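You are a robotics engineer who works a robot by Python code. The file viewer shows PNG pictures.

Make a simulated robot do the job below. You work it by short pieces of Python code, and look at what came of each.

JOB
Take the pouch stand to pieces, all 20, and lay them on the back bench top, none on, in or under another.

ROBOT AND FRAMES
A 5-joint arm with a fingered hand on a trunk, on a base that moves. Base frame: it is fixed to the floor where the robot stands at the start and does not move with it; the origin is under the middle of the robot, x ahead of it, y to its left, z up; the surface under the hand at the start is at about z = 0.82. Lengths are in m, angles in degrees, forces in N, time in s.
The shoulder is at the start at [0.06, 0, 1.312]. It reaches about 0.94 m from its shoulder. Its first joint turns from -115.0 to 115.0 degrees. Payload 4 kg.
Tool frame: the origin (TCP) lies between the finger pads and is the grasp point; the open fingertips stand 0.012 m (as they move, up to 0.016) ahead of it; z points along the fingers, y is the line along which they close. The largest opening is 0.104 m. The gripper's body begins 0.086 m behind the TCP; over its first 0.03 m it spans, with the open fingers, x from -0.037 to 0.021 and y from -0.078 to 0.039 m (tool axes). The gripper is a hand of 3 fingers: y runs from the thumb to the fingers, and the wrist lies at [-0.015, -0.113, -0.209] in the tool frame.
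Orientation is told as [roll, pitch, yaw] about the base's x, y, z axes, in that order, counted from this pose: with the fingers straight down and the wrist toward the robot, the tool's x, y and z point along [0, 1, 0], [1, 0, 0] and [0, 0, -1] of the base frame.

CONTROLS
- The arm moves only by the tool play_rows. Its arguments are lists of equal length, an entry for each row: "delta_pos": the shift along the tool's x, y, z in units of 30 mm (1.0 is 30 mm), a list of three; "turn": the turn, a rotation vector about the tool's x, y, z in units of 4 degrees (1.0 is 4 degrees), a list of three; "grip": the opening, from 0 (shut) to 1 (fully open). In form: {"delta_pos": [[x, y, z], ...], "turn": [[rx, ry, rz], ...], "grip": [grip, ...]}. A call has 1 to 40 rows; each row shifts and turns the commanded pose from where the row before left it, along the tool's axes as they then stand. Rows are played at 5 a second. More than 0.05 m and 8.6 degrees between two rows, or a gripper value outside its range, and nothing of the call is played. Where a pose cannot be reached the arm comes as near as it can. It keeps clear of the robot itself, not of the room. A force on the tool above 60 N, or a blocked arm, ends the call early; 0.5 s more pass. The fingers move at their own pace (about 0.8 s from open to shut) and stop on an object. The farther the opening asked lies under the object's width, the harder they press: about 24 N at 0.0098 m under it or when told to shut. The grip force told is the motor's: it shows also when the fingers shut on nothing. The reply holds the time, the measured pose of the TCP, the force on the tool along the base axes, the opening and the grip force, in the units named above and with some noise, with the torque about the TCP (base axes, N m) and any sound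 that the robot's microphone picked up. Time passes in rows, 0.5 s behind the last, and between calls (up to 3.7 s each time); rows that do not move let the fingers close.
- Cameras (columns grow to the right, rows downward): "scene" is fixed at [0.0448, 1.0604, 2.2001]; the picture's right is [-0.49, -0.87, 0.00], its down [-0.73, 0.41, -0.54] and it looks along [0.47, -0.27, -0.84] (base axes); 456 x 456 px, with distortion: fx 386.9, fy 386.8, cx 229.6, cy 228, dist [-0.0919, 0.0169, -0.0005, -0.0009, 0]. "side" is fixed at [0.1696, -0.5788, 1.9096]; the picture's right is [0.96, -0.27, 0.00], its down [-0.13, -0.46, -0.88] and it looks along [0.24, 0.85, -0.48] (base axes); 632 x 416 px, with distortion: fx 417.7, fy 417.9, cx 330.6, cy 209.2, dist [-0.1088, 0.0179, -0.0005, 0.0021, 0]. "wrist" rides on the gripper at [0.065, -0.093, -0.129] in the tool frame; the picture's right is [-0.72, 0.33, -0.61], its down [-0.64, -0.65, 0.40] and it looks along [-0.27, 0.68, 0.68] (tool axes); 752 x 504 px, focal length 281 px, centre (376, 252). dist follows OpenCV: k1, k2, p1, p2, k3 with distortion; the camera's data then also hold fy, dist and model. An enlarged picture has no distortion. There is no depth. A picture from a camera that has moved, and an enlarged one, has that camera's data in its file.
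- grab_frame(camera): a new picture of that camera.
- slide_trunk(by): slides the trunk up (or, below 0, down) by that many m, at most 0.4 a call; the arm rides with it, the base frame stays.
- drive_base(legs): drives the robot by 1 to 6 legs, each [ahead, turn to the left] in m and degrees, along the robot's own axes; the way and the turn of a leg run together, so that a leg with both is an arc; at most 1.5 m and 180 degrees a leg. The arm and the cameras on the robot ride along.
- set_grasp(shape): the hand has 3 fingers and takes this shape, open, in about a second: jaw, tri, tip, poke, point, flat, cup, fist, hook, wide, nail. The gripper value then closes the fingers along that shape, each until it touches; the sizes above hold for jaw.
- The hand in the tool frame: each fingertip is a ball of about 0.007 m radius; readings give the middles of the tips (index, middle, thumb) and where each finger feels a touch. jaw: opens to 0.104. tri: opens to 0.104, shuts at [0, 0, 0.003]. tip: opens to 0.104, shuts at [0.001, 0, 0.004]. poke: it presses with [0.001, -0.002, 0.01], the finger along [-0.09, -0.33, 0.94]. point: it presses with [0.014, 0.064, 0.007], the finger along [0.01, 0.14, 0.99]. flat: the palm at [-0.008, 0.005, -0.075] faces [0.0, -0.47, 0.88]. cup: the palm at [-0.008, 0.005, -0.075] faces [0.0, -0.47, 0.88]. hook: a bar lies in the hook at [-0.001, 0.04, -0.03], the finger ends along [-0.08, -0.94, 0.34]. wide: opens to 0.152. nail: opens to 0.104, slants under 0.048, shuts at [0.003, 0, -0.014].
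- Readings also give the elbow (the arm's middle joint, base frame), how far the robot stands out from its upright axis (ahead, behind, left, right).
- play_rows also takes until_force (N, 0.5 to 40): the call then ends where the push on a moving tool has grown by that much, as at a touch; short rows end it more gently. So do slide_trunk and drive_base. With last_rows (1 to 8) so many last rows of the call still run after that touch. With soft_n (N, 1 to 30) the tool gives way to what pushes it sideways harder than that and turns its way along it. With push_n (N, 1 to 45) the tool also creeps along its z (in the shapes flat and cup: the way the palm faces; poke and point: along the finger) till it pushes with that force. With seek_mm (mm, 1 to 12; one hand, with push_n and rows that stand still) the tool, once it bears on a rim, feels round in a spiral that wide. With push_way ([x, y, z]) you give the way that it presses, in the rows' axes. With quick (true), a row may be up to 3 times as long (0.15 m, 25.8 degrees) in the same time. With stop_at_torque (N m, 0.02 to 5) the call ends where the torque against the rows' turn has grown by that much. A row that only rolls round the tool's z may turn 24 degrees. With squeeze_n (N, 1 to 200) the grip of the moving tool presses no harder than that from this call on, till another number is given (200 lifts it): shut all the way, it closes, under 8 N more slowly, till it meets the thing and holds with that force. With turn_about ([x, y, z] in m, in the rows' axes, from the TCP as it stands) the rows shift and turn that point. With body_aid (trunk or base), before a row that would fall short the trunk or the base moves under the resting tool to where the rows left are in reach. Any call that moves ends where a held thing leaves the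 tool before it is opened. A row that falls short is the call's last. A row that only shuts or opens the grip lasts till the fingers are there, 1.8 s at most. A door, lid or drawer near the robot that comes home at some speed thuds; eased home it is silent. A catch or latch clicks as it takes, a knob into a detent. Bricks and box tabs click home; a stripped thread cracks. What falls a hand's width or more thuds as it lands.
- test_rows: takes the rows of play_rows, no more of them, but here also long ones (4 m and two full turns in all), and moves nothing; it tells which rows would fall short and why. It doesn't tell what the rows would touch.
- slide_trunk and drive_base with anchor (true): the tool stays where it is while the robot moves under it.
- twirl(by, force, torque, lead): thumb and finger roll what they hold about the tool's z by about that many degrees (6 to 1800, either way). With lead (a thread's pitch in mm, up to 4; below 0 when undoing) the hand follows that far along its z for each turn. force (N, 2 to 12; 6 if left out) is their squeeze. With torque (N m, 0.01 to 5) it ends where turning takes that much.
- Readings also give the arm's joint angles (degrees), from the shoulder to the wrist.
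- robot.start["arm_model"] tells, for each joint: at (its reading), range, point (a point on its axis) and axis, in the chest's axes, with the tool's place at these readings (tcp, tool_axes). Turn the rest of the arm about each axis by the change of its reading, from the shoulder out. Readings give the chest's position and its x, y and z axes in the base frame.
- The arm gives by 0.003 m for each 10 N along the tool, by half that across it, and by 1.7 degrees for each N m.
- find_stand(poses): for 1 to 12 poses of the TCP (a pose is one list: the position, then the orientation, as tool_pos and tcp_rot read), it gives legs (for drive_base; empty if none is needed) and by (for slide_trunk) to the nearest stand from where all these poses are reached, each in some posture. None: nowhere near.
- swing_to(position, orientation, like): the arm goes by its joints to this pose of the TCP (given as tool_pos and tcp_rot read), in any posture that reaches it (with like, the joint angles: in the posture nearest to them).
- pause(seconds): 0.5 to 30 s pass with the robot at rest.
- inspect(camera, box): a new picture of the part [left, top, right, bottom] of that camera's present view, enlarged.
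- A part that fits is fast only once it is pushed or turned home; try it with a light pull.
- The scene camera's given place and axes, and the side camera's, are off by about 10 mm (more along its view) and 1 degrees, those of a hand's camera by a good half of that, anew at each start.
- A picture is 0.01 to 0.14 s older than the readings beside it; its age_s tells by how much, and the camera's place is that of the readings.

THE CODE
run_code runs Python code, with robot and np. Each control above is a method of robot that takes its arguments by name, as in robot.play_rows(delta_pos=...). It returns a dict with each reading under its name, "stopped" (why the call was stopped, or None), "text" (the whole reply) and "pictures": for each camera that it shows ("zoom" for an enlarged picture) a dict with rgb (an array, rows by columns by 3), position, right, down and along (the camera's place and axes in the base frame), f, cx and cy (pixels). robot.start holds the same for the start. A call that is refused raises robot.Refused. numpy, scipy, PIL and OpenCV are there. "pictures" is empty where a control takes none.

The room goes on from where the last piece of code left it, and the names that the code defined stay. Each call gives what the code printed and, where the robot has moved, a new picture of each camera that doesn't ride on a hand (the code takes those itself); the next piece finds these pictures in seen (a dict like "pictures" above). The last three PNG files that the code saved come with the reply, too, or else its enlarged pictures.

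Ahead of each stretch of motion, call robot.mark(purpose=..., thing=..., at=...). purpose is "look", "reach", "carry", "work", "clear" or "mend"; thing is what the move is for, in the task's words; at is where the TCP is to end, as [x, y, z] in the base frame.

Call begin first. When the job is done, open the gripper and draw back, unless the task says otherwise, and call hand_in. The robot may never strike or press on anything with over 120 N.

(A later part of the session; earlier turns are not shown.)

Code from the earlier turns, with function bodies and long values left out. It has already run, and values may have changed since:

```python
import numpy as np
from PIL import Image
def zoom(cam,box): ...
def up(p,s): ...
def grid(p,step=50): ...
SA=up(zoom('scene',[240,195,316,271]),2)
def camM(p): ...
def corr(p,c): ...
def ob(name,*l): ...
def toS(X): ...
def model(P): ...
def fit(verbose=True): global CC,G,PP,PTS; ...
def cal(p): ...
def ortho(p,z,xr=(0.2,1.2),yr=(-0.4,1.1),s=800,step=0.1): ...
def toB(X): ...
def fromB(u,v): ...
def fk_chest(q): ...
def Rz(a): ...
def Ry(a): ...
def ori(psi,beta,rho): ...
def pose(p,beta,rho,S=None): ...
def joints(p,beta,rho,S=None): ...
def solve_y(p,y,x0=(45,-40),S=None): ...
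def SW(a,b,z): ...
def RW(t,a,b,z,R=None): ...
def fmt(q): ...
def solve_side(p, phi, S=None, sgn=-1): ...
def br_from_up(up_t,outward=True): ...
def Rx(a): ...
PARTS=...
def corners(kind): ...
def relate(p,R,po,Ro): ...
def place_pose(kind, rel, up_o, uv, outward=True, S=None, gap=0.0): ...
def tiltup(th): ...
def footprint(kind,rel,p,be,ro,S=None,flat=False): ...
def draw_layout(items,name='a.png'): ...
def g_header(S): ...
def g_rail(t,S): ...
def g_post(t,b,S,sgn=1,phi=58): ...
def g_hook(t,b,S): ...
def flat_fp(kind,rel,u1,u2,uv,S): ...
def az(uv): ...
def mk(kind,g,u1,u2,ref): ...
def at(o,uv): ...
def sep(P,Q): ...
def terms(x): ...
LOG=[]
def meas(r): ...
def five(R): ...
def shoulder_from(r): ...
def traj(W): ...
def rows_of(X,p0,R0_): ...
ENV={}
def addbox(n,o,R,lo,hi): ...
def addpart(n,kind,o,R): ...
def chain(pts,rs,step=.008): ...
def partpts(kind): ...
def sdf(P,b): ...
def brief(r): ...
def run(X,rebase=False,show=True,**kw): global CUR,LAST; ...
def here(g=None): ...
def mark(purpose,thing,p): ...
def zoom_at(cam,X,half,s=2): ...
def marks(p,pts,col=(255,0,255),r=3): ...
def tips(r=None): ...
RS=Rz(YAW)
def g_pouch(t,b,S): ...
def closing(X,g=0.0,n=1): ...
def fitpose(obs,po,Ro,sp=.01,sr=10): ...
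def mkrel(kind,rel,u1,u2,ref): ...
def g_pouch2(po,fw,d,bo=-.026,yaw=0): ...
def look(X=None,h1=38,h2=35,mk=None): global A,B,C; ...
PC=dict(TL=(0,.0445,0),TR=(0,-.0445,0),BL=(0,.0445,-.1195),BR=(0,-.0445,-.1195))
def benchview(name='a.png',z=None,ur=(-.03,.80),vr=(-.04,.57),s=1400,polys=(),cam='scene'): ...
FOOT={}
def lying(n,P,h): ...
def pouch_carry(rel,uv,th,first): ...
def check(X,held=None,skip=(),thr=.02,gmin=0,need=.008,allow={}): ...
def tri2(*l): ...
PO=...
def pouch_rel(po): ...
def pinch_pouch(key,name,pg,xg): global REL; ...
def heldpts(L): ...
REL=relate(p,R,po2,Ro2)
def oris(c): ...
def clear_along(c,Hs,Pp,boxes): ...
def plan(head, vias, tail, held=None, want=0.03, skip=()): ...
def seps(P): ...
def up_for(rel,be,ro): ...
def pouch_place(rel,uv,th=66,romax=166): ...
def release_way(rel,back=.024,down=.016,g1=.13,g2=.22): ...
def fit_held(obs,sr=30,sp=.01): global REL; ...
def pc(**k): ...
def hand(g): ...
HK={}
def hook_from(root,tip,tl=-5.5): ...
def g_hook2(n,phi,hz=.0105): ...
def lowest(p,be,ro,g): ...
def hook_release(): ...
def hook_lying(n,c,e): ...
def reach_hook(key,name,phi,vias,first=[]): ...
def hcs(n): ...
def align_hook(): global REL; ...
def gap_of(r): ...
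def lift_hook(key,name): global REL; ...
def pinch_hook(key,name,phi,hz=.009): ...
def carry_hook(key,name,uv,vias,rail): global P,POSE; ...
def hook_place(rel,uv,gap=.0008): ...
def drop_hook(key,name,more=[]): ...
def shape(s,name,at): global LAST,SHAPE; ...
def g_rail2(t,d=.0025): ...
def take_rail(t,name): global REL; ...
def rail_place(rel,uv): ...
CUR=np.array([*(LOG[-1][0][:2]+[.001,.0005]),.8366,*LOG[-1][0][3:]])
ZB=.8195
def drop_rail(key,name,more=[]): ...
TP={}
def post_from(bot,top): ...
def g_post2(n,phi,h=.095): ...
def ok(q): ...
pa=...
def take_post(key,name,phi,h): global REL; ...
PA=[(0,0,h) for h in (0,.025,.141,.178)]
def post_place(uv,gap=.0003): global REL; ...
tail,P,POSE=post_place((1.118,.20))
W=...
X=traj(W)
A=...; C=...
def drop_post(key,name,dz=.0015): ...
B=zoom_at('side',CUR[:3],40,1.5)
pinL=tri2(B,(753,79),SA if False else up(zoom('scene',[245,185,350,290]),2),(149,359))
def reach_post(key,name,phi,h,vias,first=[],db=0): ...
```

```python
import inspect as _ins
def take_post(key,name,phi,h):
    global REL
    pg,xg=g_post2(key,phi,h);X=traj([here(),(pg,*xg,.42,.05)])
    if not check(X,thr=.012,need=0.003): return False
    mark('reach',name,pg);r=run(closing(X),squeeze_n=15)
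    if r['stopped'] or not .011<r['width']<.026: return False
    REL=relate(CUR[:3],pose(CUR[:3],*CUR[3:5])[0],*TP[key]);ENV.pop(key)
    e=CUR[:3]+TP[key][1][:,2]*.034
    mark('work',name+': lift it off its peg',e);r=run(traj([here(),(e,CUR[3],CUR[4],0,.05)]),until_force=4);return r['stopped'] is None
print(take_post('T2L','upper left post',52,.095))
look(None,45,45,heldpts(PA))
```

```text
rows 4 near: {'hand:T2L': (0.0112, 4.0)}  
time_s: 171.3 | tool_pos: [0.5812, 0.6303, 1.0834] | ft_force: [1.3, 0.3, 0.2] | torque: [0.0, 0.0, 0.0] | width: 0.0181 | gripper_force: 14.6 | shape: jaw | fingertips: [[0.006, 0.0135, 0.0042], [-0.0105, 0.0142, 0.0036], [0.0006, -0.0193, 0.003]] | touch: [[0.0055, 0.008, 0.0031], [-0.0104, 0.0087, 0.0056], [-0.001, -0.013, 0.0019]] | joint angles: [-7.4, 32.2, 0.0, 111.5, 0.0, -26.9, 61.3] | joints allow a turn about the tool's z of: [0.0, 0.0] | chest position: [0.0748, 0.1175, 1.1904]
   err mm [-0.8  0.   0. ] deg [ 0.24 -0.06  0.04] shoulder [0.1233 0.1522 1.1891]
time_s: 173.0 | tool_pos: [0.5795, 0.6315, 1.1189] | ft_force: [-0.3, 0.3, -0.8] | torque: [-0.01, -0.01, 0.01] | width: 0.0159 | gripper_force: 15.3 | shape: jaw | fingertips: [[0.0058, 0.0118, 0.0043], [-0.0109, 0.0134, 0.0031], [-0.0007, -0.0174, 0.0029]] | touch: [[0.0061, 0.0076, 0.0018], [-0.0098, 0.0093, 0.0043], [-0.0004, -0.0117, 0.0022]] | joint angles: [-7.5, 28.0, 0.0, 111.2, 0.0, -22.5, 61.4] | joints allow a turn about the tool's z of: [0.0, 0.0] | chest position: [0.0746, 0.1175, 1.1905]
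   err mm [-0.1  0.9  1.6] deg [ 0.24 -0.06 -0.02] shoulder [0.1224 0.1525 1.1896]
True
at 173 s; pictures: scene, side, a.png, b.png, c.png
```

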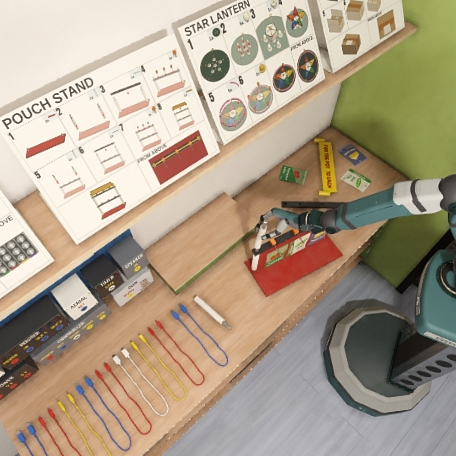

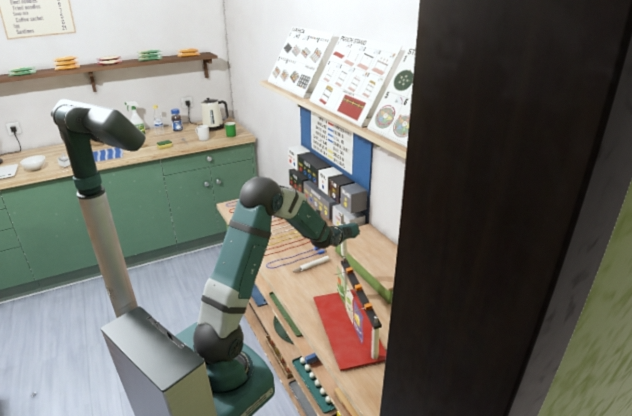

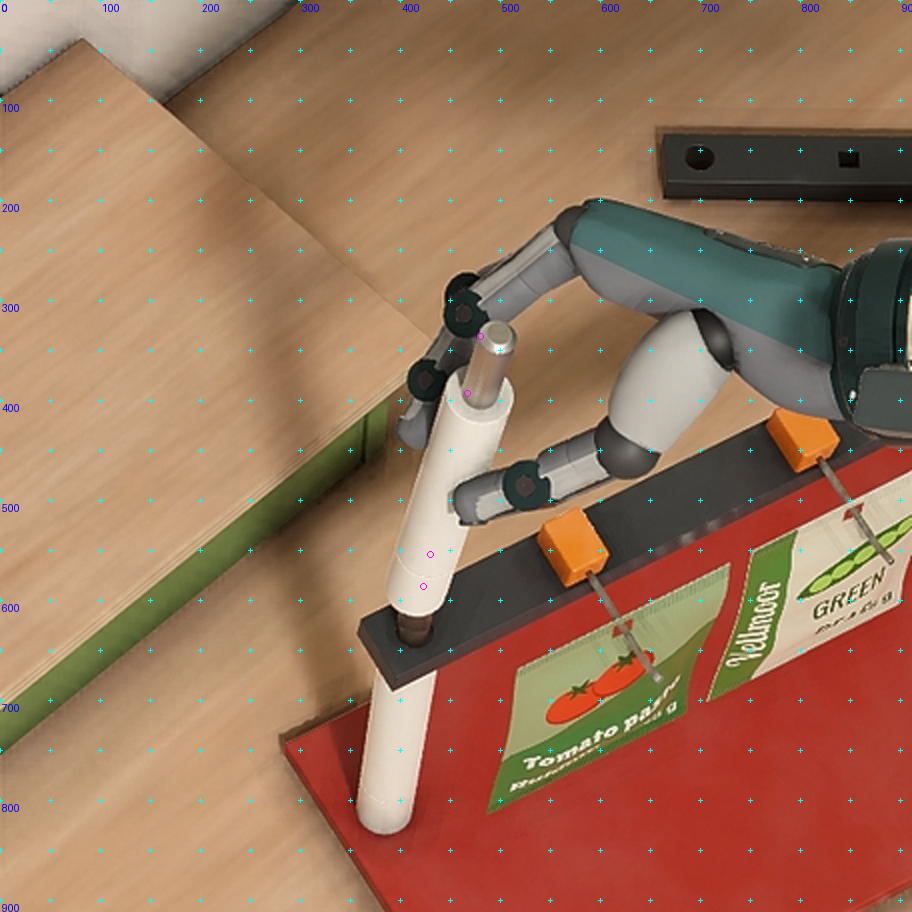

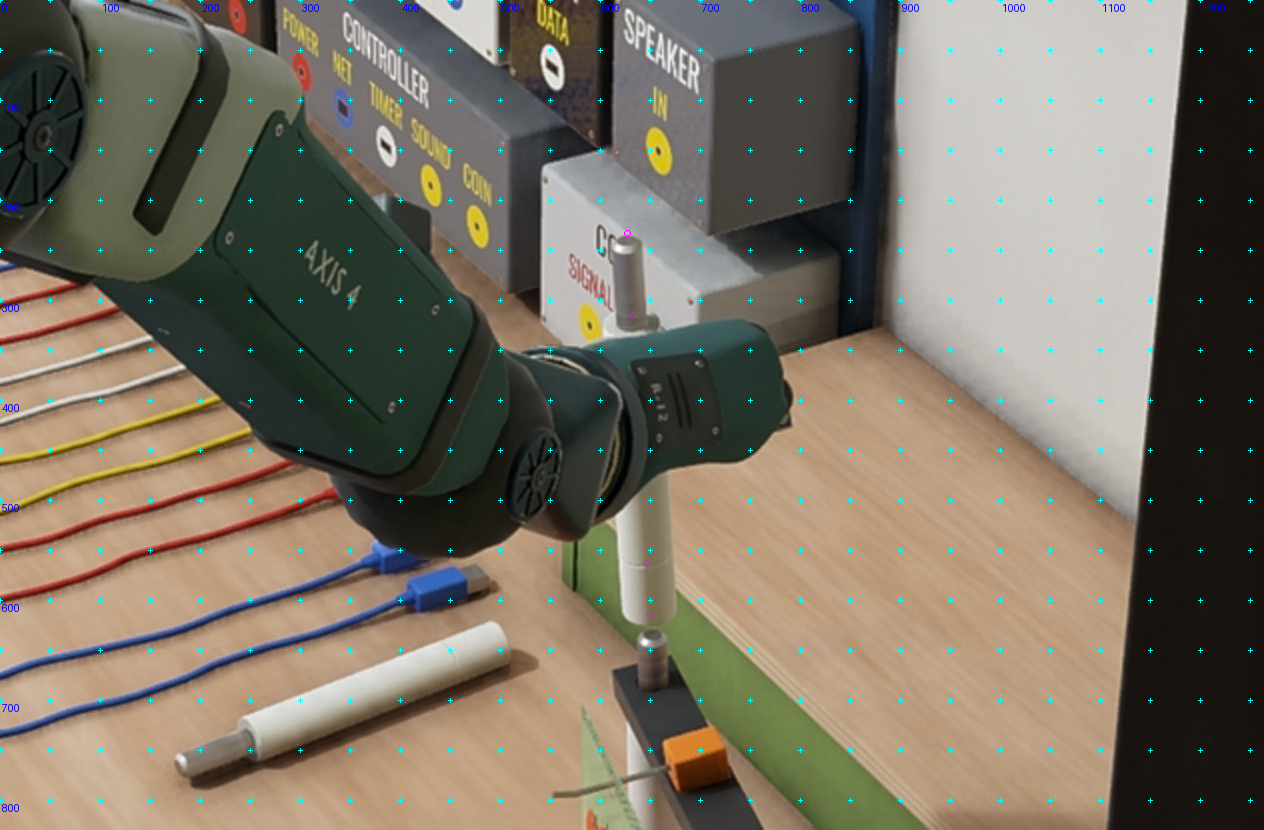

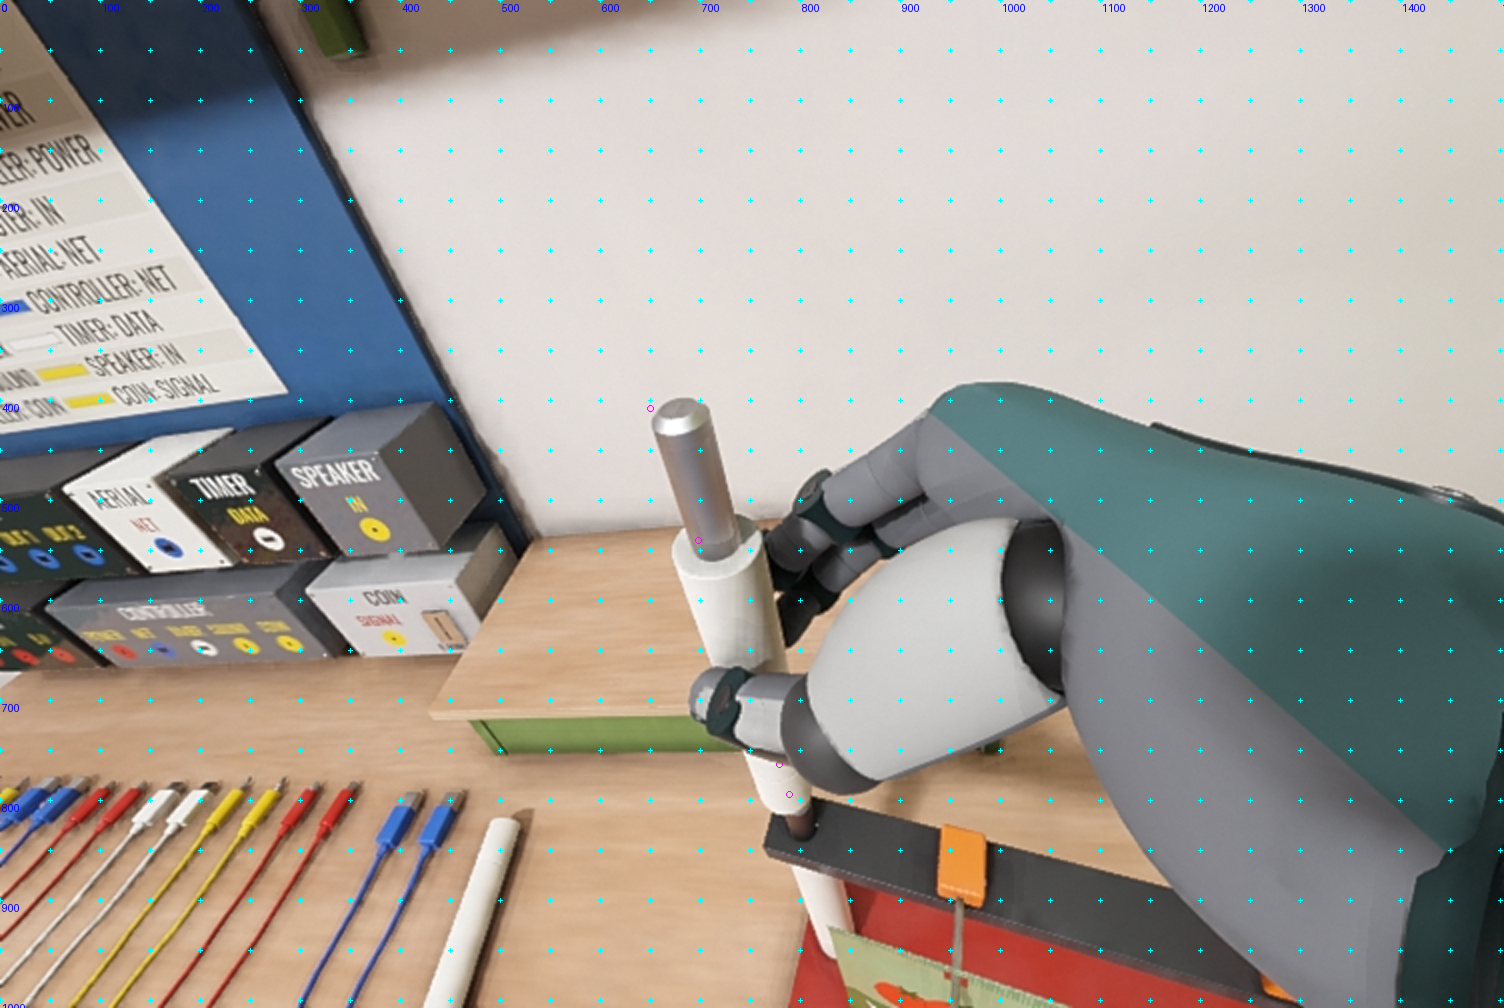

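```python
fit_held([(PA[3],A,(499,334)),(PA[3],B,(627,241)),(PA[3],C,(682,409)),(PA[2],A,(480,392)),(PA[2],C,(716,546)),(PA[0],A,(414,591)),(PA[0],B,(649,612)),(PA[0],C,(787,796))])
tail,P,POSE=post_place((1.063,0.20))
print(CUR, [ (l[0].round(3).tolist()) for l in LOG[-12:]])
```

```text
shift mm [-0.1  1.9 -0.4] turn [ 2.6 -0.4  0.2] res mm [ 0.  -0.5  0.7  0.6 -1.1  1.   0.2 -0.3 -0.4  0.2  1.8 -0.5 -0.5  0.2 -0.9 -1. ]
[-0.0755 -0.0002  0.0632] [[0.02, 0.65, 0.76], [1.0, -0.03, -0.01], [0.02, 0.76, -0.65]]
place [0.5151 0.8073 0.8343] 51 -52 tilt 3.0 [-25  74  64  -9 -52] finger gap 0.0009 [[1.047, 0.288], [1.068, 0.289], [1.079, 0.112], [1.058, 0.111]] {'riser': 0.046, 'T2R': 0.019}
[ 0.5796  0.6306  1.1173 63.1478 61.2903  0.    ] [[0.572, 0.467, 1.183, 51.008, 41.378, 0.0], [0.71, 0.204, 0.839, 46.206, 42.542, 0.0], [0.71, 0.204, 0.833, 46.206, 42.542, 0.0], [0.701, 0.174, 0.917, 46.206, 46.542, 0.42], [0.576, 0.286, 1.108, 55.606, 53.974, 0.55], [0.577, 0.3, 1.094, 57.149, 54.836, 0.0], [0.575, 0.3, 1.128, 57.149, 54.836, 0.0], [0.493, 0.857, 0.835, 57.403, -61.262, 0.0], [0.493, 0.852, 0.903, 57.403, -56.262, 0.42], [0.581, 0.615, 1.096, 63.148, 61.29, 0.52], [0.582, 0.63, 1.083, 63.148, 61.29, 0.0], [0.58, 0.631, 1.117, 63.148, 61.29, 0.0]]
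at 173 s; pictures: none, as the robot has not moved
```

```python
px=benchview('a.png',ur=(.45,1.28),polys=[P]+list(FOOT.values()))
px2=benchview('b.png',polys=list(FOOT.values()))
```

```text
at 173 s; pictures: a.png, b.png
```

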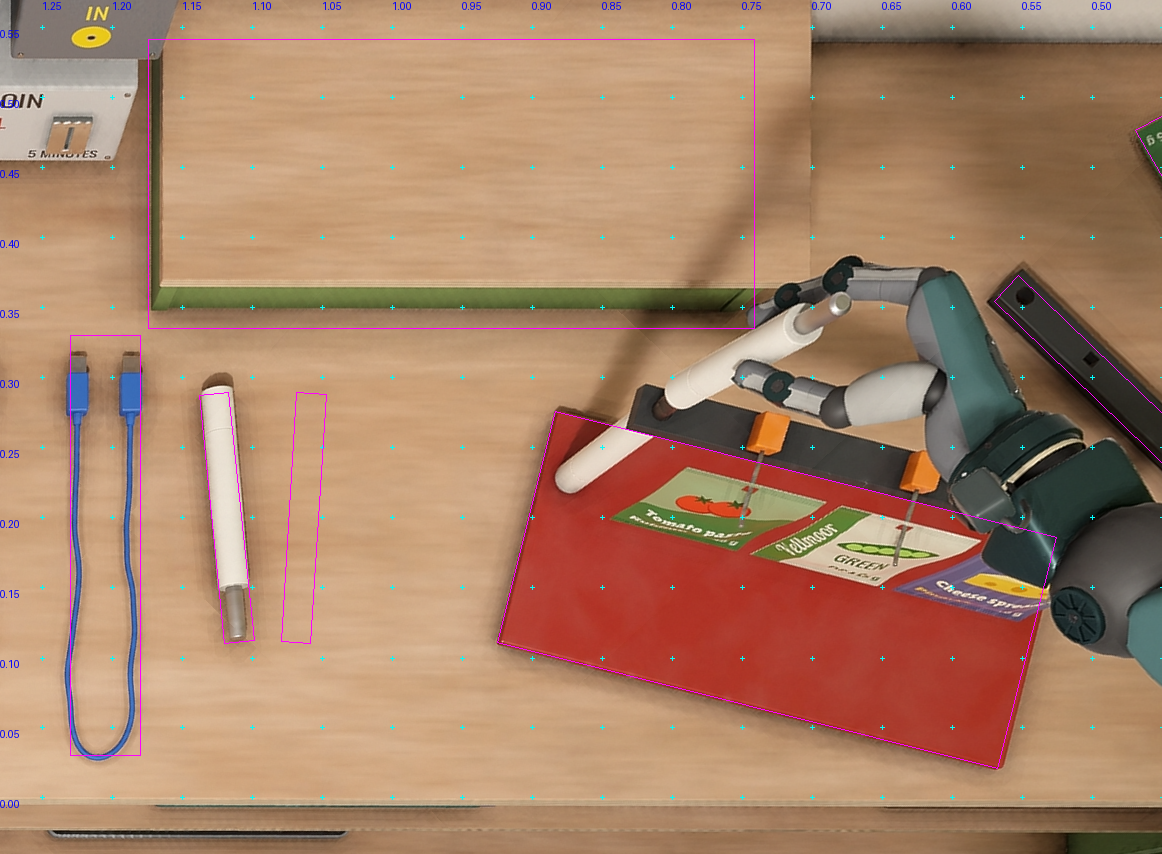

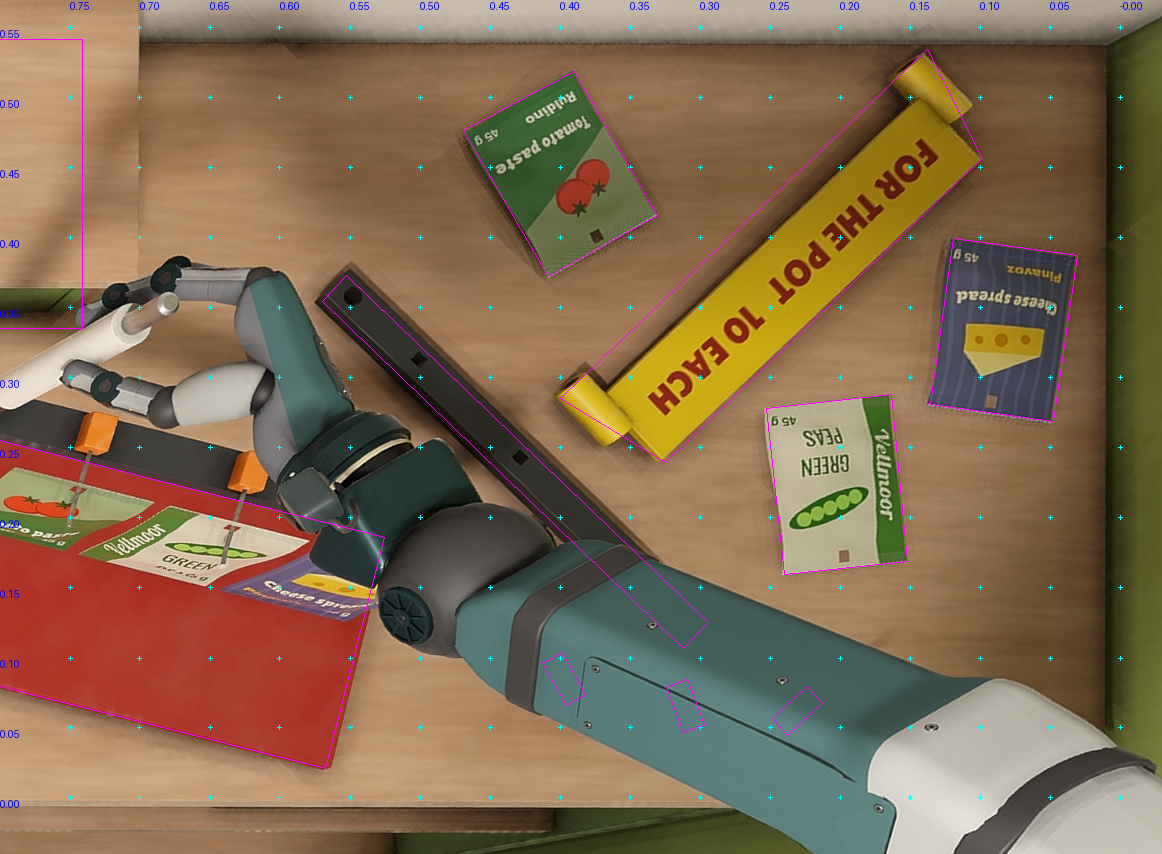

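```python
tail,P,POSE=post_place((1.06,0.20))
p0=CUR[:3].copy()
head=[here()]
vias=[(p0+[-.02,.04,.015],61,45,0,.2),(np.array([.525,.745,1.06]),56,0,0,.28),(np.array([.517,.79,.96]),52,-38,0,.28)]
W=plan(head,vias,tail,held=('post',REL),want=.035);X=traj(W)
okk=check(X,held=('post',REL),gmin=.18,allow={'part:bench':0,'hand:bench':0,'part:T1L':.001});print(okk);print(X.round(3))
```

```text
place [0.5158 0.8044 0.8343] 51 -52 tilt 3.0 [-25  74  65  -9 -52] finger gap 0.0009 [[1.044, 0.288], [1.065, 0.289], [1.076, 0.112], [1.055, 0.111]] {'riser': 0.046, 'T2R': 0.022}
vias [([0.572, 0.661, 1.124], 63, 51), ([0.545, 0.747, 1.032], 59, 5), ([0.523, 0.791, 0.924], 53, -35)]
rows 22 near: {'part:T1L': (0.0086, 0.0), 'part:bench': (0.0003, 22.0), 'hand:T2R': (0.0061, 22.0), 'hand:bench': (0.0009, 22.0)}  TOO NEAR {'hand:T2R': (0.0061, 22.0)}
False
[[  0.58    0.631   1.117  63.148  61.29    0.   ]
 [  0.578   0.639   1.12   63.198  58.504   0.   ]
 [  0.573   0.656   1.124  63.23   53.012   0.   ]
 [  0.569   0.671   1.123  63.168  46.713   0.   ]
 [  0.565   0.685   1.116  62.857  40.365   0.   ]
 [  0.561   0.698   1.104  62.335  33.98    0.   ]
 [  0.558   0.711   1.09   61.658  27.568   0.   ]
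 [  0.554   0.722   1.073  60.879  21.14    0.   ]
 [  0.55    0.733   1.056  60.056  14.706   0.   ]
 [  0.547   0.742   1.04   59.241   8.277   0.   ]
 [  0.543   0.751   1.024  58.458   1.858   0.   ]
 [  0.539   0.759   1.008  57.571  -4.562   0.   ]
 [  0.536   0.767   0.991  56.59  -10.987   0.   ]
 [  0.532   0.774   0.973  55.558 -17.418   0.   ]
 [  0.529   0.78    0.955  54.514 -23.855   0.   ]
 [  0.526   0.787   0.937  53.501 -30.301   0.   ]
 [  0.522   0.793   0.92   52.536 -36.879   0.   ]
 [  0.518   0.8     0.903  51.47  -44.319   0.   ]
 [  0.516   0.804   0.886  50.758 -49.816   0.   ]
 [  0.516   0.804   0.87   50.747 -50.948   0.   ]
 [  0.516   0.804   0.854  50.747 -51.667   0.   ]
 [  0.516   0.804   0.841  50.747 -51.987   0.   ]
 [  0.516   0.804   0.834  50.747 -52.03    0.   ]]
at 173 s; pictures: none, as the robot has not moved
```

```python
tail,P,POSE=post_place((1.056,0.20))
W=plan(head,vias,tail,held=('post',REL),want=.035);X=traj(W)
okk=check(X,held=('post',REL),gmin=.18,allow={'part:bench':0,'hand:bench':0,'part:T1L':.001});print(okk)
if okk:
    mark('carry','upper left post',X[-1,:3]);r=run(X)
    look(None,45,45,heldpts(PA))
```

```text
place [0.5167 0.8005 0.8343] 51 -52 tilt 3.0 [-25  73  66 -10 -52] finger gap 0.0009 [[1.039, 0.288], [1.06, 0.289], [1.073, 0.112], [1.052, 0.111]] {'riser': 0.046, 'T2R': 0.026}
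vias [([0.572, 0.661, 1.124], 63, 51), ([0.545, 0.746, 1.033], 59, 5), ([0.524, 0.788, 0.924], 53, -35)]
rows 22 near: {'part:T1L': (0.0086, 0.0), 'part:bench': (0.0003, 22.0), 'hand:bench': (0.0009, 22.0), 'hand:T2R': (0.0081, 22.0)}  
True
time_s: 177.7 | tool_pos: [0.517, 0.8001, 0.8355] | ft_force: [0.6, -0.4, 0.8] | torque: [0.0, -0.05, 0.04] | width: 0.0159 | gripper_force: 14.9 | shape: jaw | fingertips: [[0.0058, 0.0118, 0.0043], [-0.0109, 0.0134, 0.0031], [-0.0007, -0.0174, 0.0029]] | touch: [[0.0054, 0.0087, 0.0042], [-0.0101, 0.0088, 0.0038], [-0.0003, -0.0123, 0.0022]] | joint angles: [-24.5, 73.1, 0.0, 65.8, 0.0, -9.7, -51.8] | joints allow a turn about the tool's z of: [0.0, 0.0] | chest position: [0.0747, 0.1176, 1.1905]
   err mm [ 0.3 -0.4  1.2] deg [ 0.22 -0.03 -0.18] shoulder [0.1225 0.1527 1.1901]
at 178 s; pictures: scene, side, a.png, b.png, c.png
```

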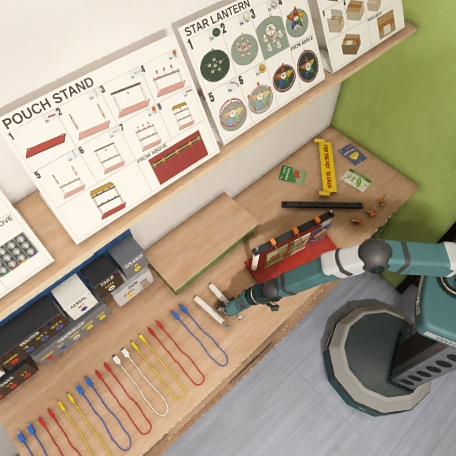

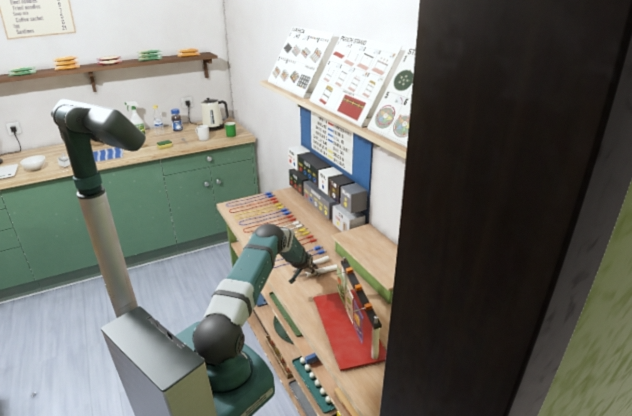

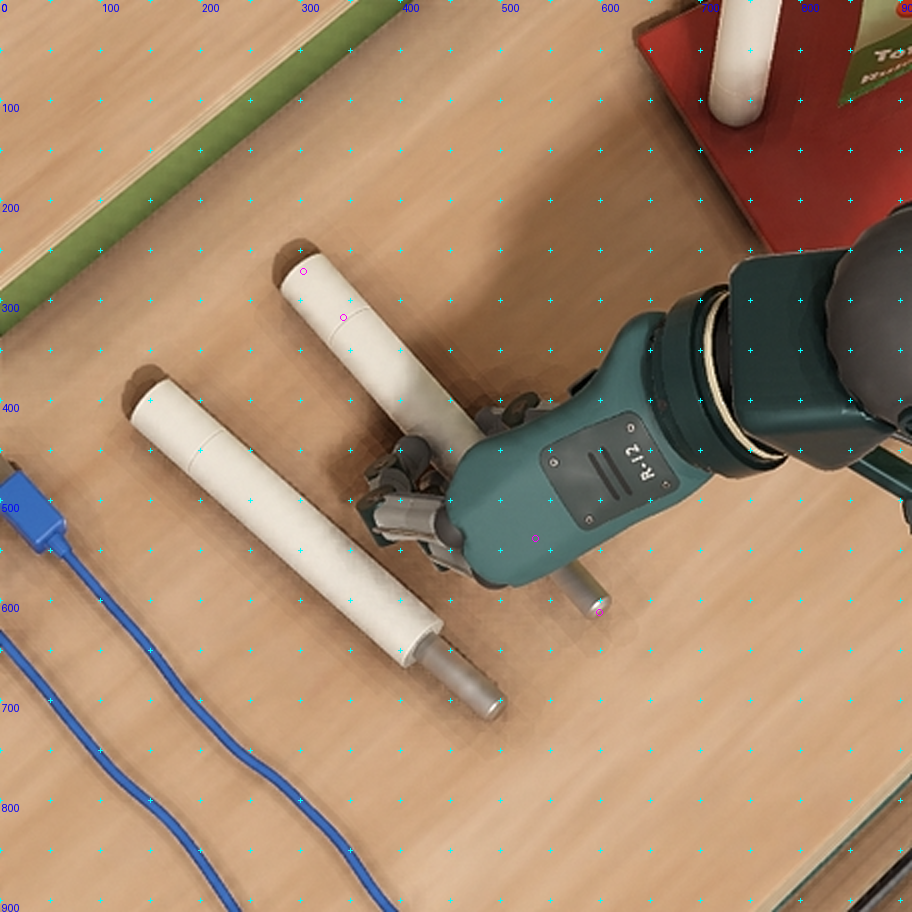

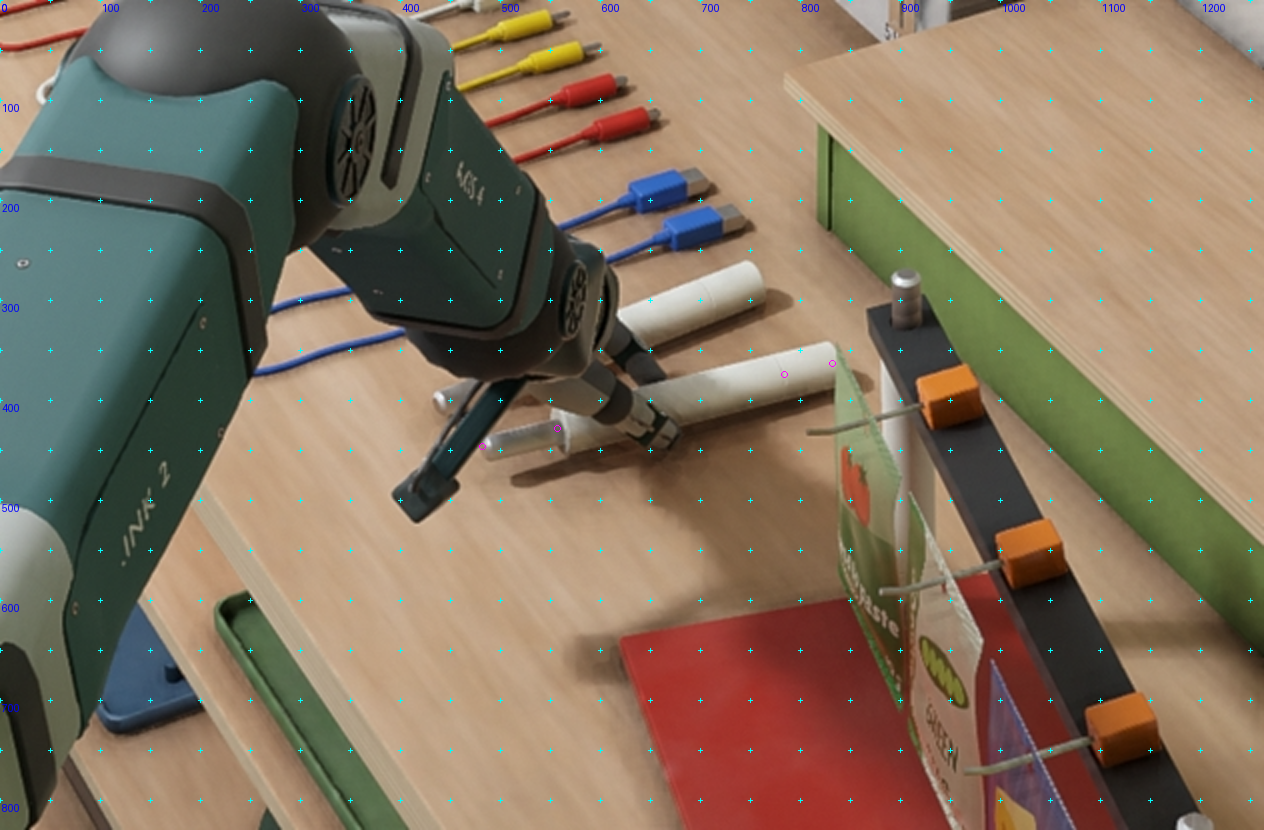

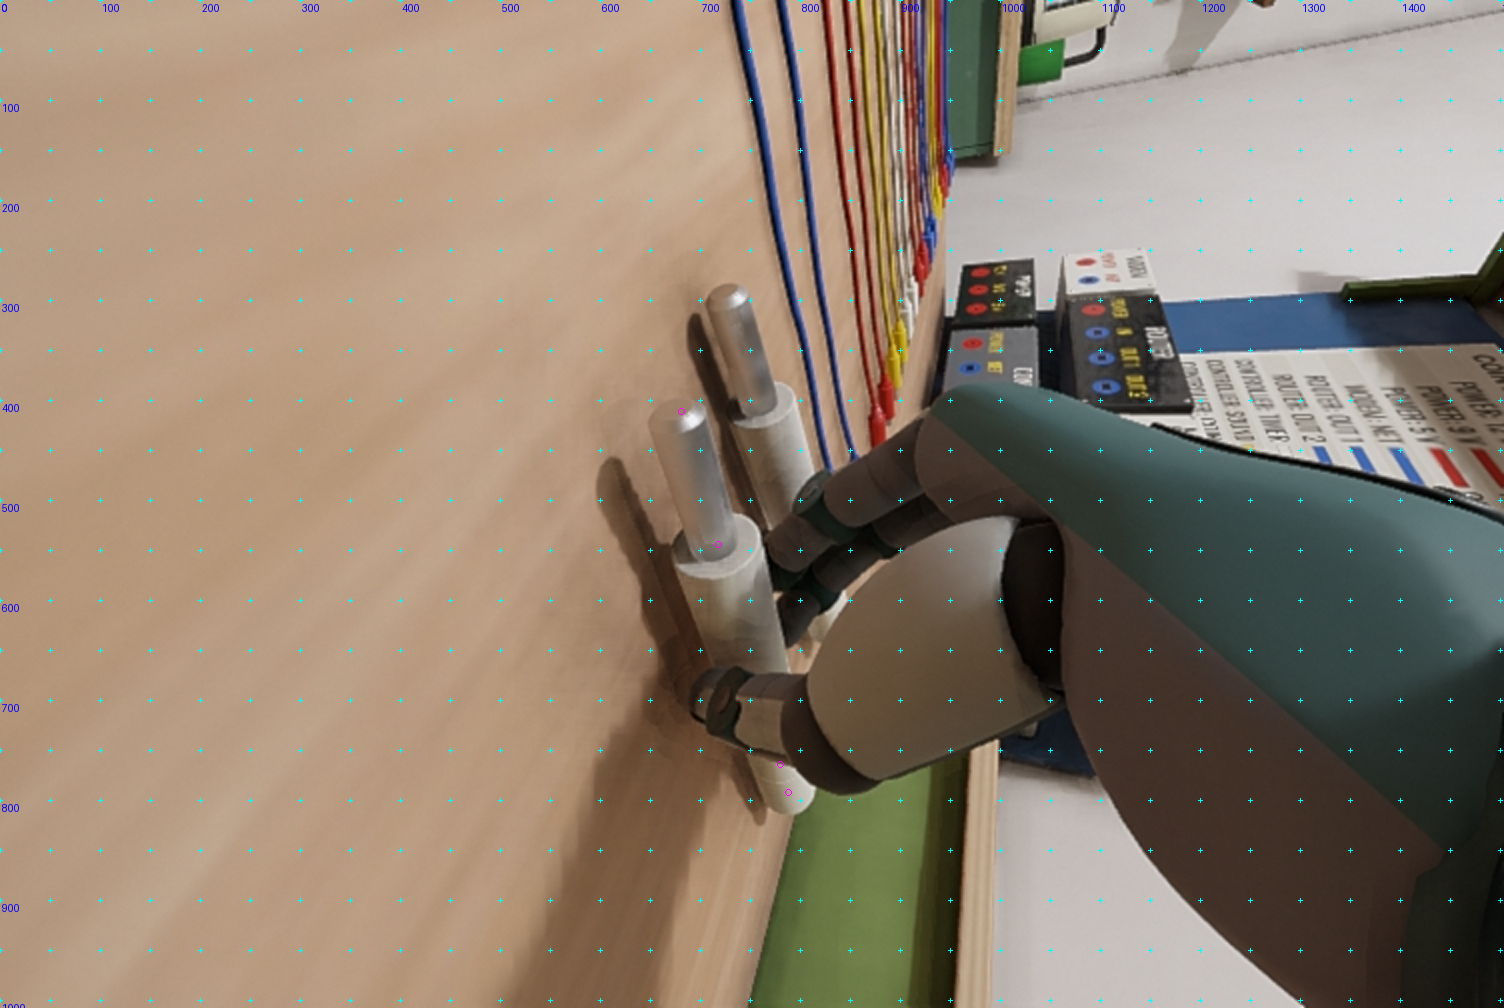

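```python
print(PO,{k:toS(v) for k,v in PO.items()},PC)
Xc=SW(-.04,0,.98)
A=zoom_at('scene',Xc,45);B=zoom_at('side',Xc,45)
mk=np.array([PO[k]+RS[:,1]*s*.045 for k in('p1R','p1M','p1L') for s in(-1,0,1)]) if 'p1R' in PO else None
for im,n in((A,'a'),(B,'b')): Image.fromarray(grid(marks(im,mk) if mk is not None else im)).save(n+'.png')
```

```text
{'p2M': array([0.5372, 0.4681, 1.1492]), 'p2L': array([0.5393, 0.5683, 1.1493])} {'p2M': array([-0.0608,  0.0003,  1.1492]), 'p2L': array([-0.06  ,  0.1005,  1.1493])} {'TL': (0, 0.0445, 0), 'TR': (0, -0.0445, 0), 'BL': (0, 0.0445, -0.1195), 'BR': (0, -0.0445, -0.1195)}
at 178 s; pictures: a.png, b.png
```

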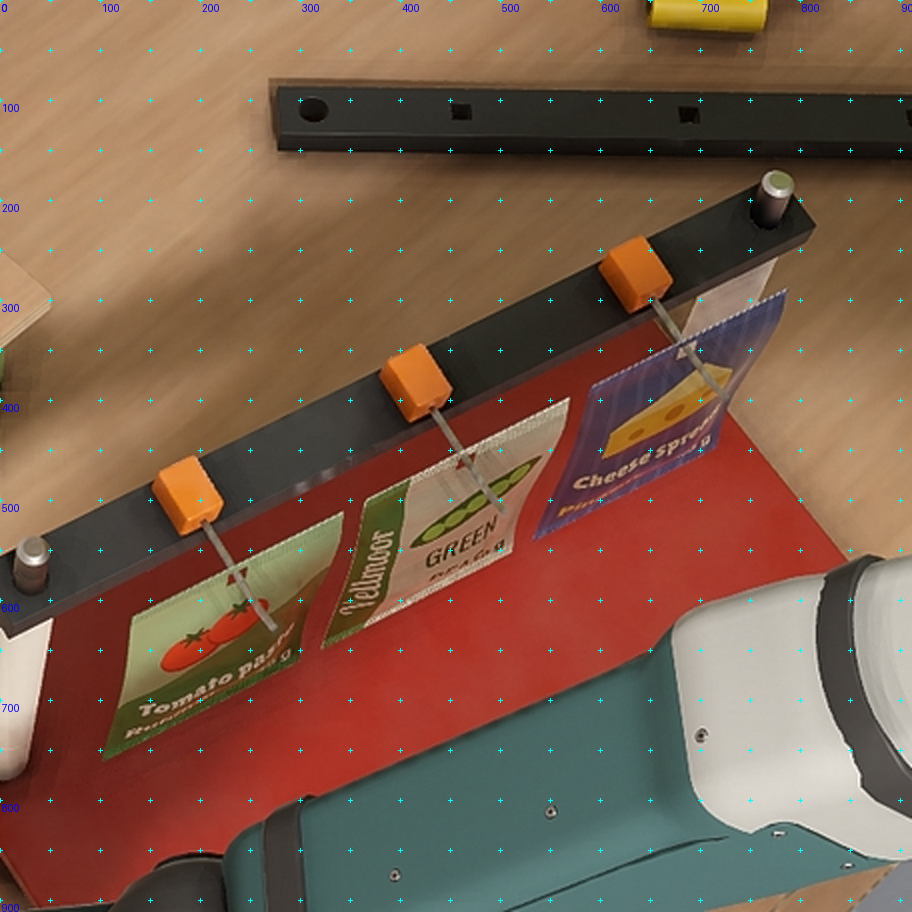

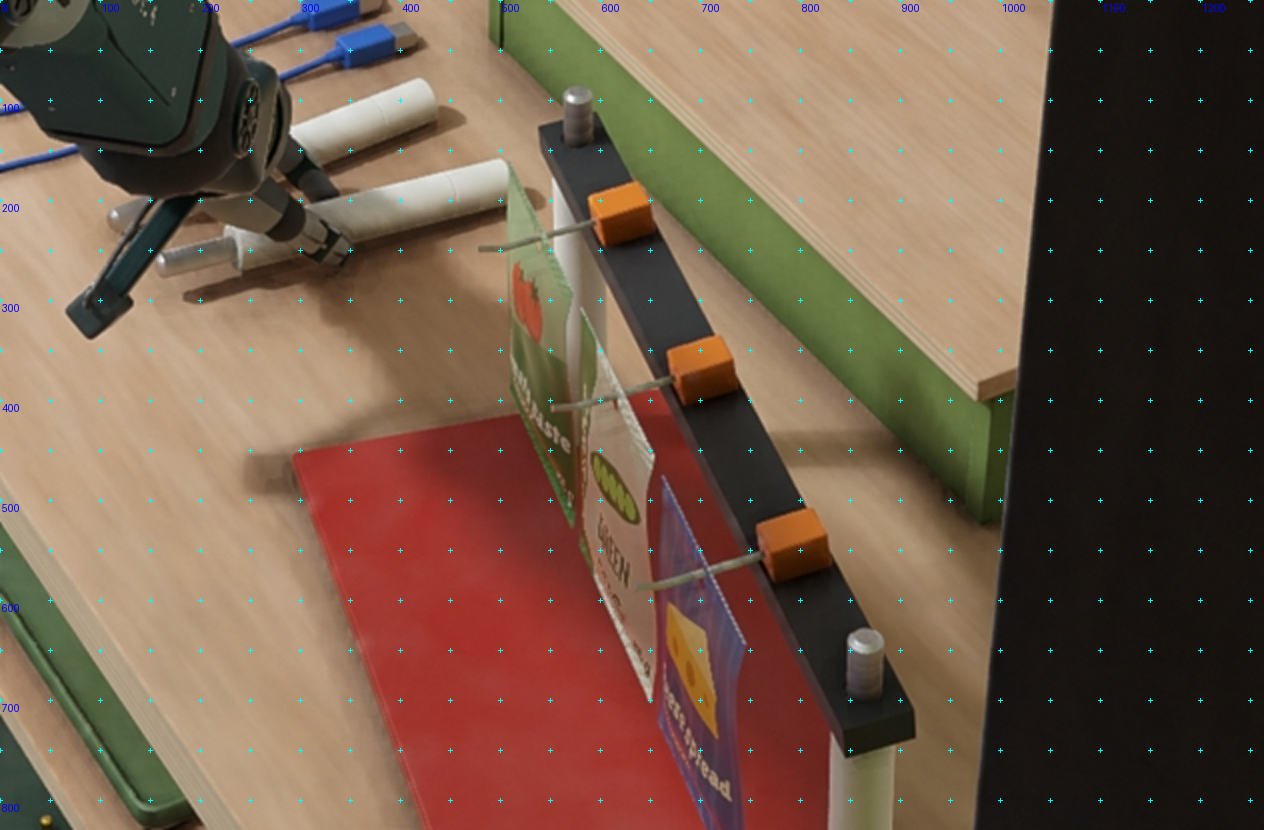

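```python
M={}
for k,a,b in [('L_TL',(133,617),(509,165)),('L_TR',(343,513),(573,294)),('M_TL',(366,499),(582,308)),('M_TR',(569,398),(654,456)),('R_TL',(592,386),(663,476)),('R_TR',(787,289),(745,643)),
 ('Ltip',(275,629),(479,249)),('Mtip',(503,512),(553,408)),('Rtip',(727,398),(638,586)),('Lroot',(204,523),(594,224)),('Mroot',(432,410),(672,379)),('Rroot',(653,298),(762,556)),('pinL',(32,547),(578,93)),('pinR',(777,182),(865,638))]:
    print(k,end=' ');M[k]=tri2(A,a,B,b)
for k,n in(('p1L','L'),('p1M','M'),('p1R','R')): PO[k]=(M[n+'_TL']+M[n+'_TR'])/2;print(k,toS(PO[k]))
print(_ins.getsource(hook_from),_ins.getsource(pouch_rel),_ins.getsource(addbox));print(PARTS)
print({k:(toS(v[0]),v[1].round(3)) for k,v in HK.items()})
```

```text
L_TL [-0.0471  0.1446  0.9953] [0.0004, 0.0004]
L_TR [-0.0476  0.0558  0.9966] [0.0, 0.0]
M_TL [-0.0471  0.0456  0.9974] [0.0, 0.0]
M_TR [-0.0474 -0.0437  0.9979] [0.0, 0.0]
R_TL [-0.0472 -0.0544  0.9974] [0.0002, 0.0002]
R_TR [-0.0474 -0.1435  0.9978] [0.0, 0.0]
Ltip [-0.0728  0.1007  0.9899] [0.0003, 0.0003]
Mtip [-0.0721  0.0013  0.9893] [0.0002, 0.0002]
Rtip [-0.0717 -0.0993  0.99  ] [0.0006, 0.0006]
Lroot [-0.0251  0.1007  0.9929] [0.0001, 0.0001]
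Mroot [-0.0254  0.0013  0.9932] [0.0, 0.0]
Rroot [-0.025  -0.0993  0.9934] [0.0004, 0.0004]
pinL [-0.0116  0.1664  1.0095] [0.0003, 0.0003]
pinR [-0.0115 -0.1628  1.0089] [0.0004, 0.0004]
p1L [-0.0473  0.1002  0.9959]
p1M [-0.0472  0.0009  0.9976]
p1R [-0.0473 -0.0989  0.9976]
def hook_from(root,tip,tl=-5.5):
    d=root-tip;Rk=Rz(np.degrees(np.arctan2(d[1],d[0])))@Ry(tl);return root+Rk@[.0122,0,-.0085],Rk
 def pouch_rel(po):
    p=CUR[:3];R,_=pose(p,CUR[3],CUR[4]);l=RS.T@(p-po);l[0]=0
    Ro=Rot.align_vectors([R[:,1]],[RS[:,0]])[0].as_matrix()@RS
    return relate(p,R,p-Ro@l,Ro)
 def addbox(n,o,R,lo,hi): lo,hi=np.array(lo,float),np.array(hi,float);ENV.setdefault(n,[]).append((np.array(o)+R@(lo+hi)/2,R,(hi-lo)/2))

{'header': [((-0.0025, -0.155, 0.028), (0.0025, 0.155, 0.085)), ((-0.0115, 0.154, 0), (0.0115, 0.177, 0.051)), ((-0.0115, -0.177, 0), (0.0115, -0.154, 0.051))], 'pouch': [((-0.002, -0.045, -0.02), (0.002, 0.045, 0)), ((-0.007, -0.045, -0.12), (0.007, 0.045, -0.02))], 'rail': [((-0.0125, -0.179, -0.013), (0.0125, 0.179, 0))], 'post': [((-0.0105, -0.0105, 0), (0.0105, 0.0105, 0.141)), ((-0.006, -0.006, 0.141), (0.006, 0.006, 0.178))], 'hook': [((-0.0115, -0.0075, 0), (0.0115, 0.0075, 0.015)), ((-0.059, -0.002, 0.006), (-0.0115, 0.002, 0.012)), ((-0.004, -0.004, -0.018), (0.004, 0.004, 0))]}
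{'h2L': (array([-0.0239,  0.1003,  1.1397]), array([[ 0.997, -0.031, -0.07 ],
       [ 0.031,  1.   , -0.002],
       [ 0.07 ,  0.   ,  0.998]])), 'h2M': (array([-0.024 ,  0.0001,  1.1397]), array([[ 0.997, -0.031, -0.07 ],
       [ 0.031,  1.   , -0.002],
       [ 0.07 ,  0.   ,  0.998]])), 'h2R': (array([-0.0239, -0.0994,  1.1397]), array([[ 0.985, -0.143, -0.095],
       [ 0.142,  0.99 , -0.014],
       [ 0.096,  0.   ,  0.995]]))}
at 178 s; pictures: none, as the robot has not moved
```

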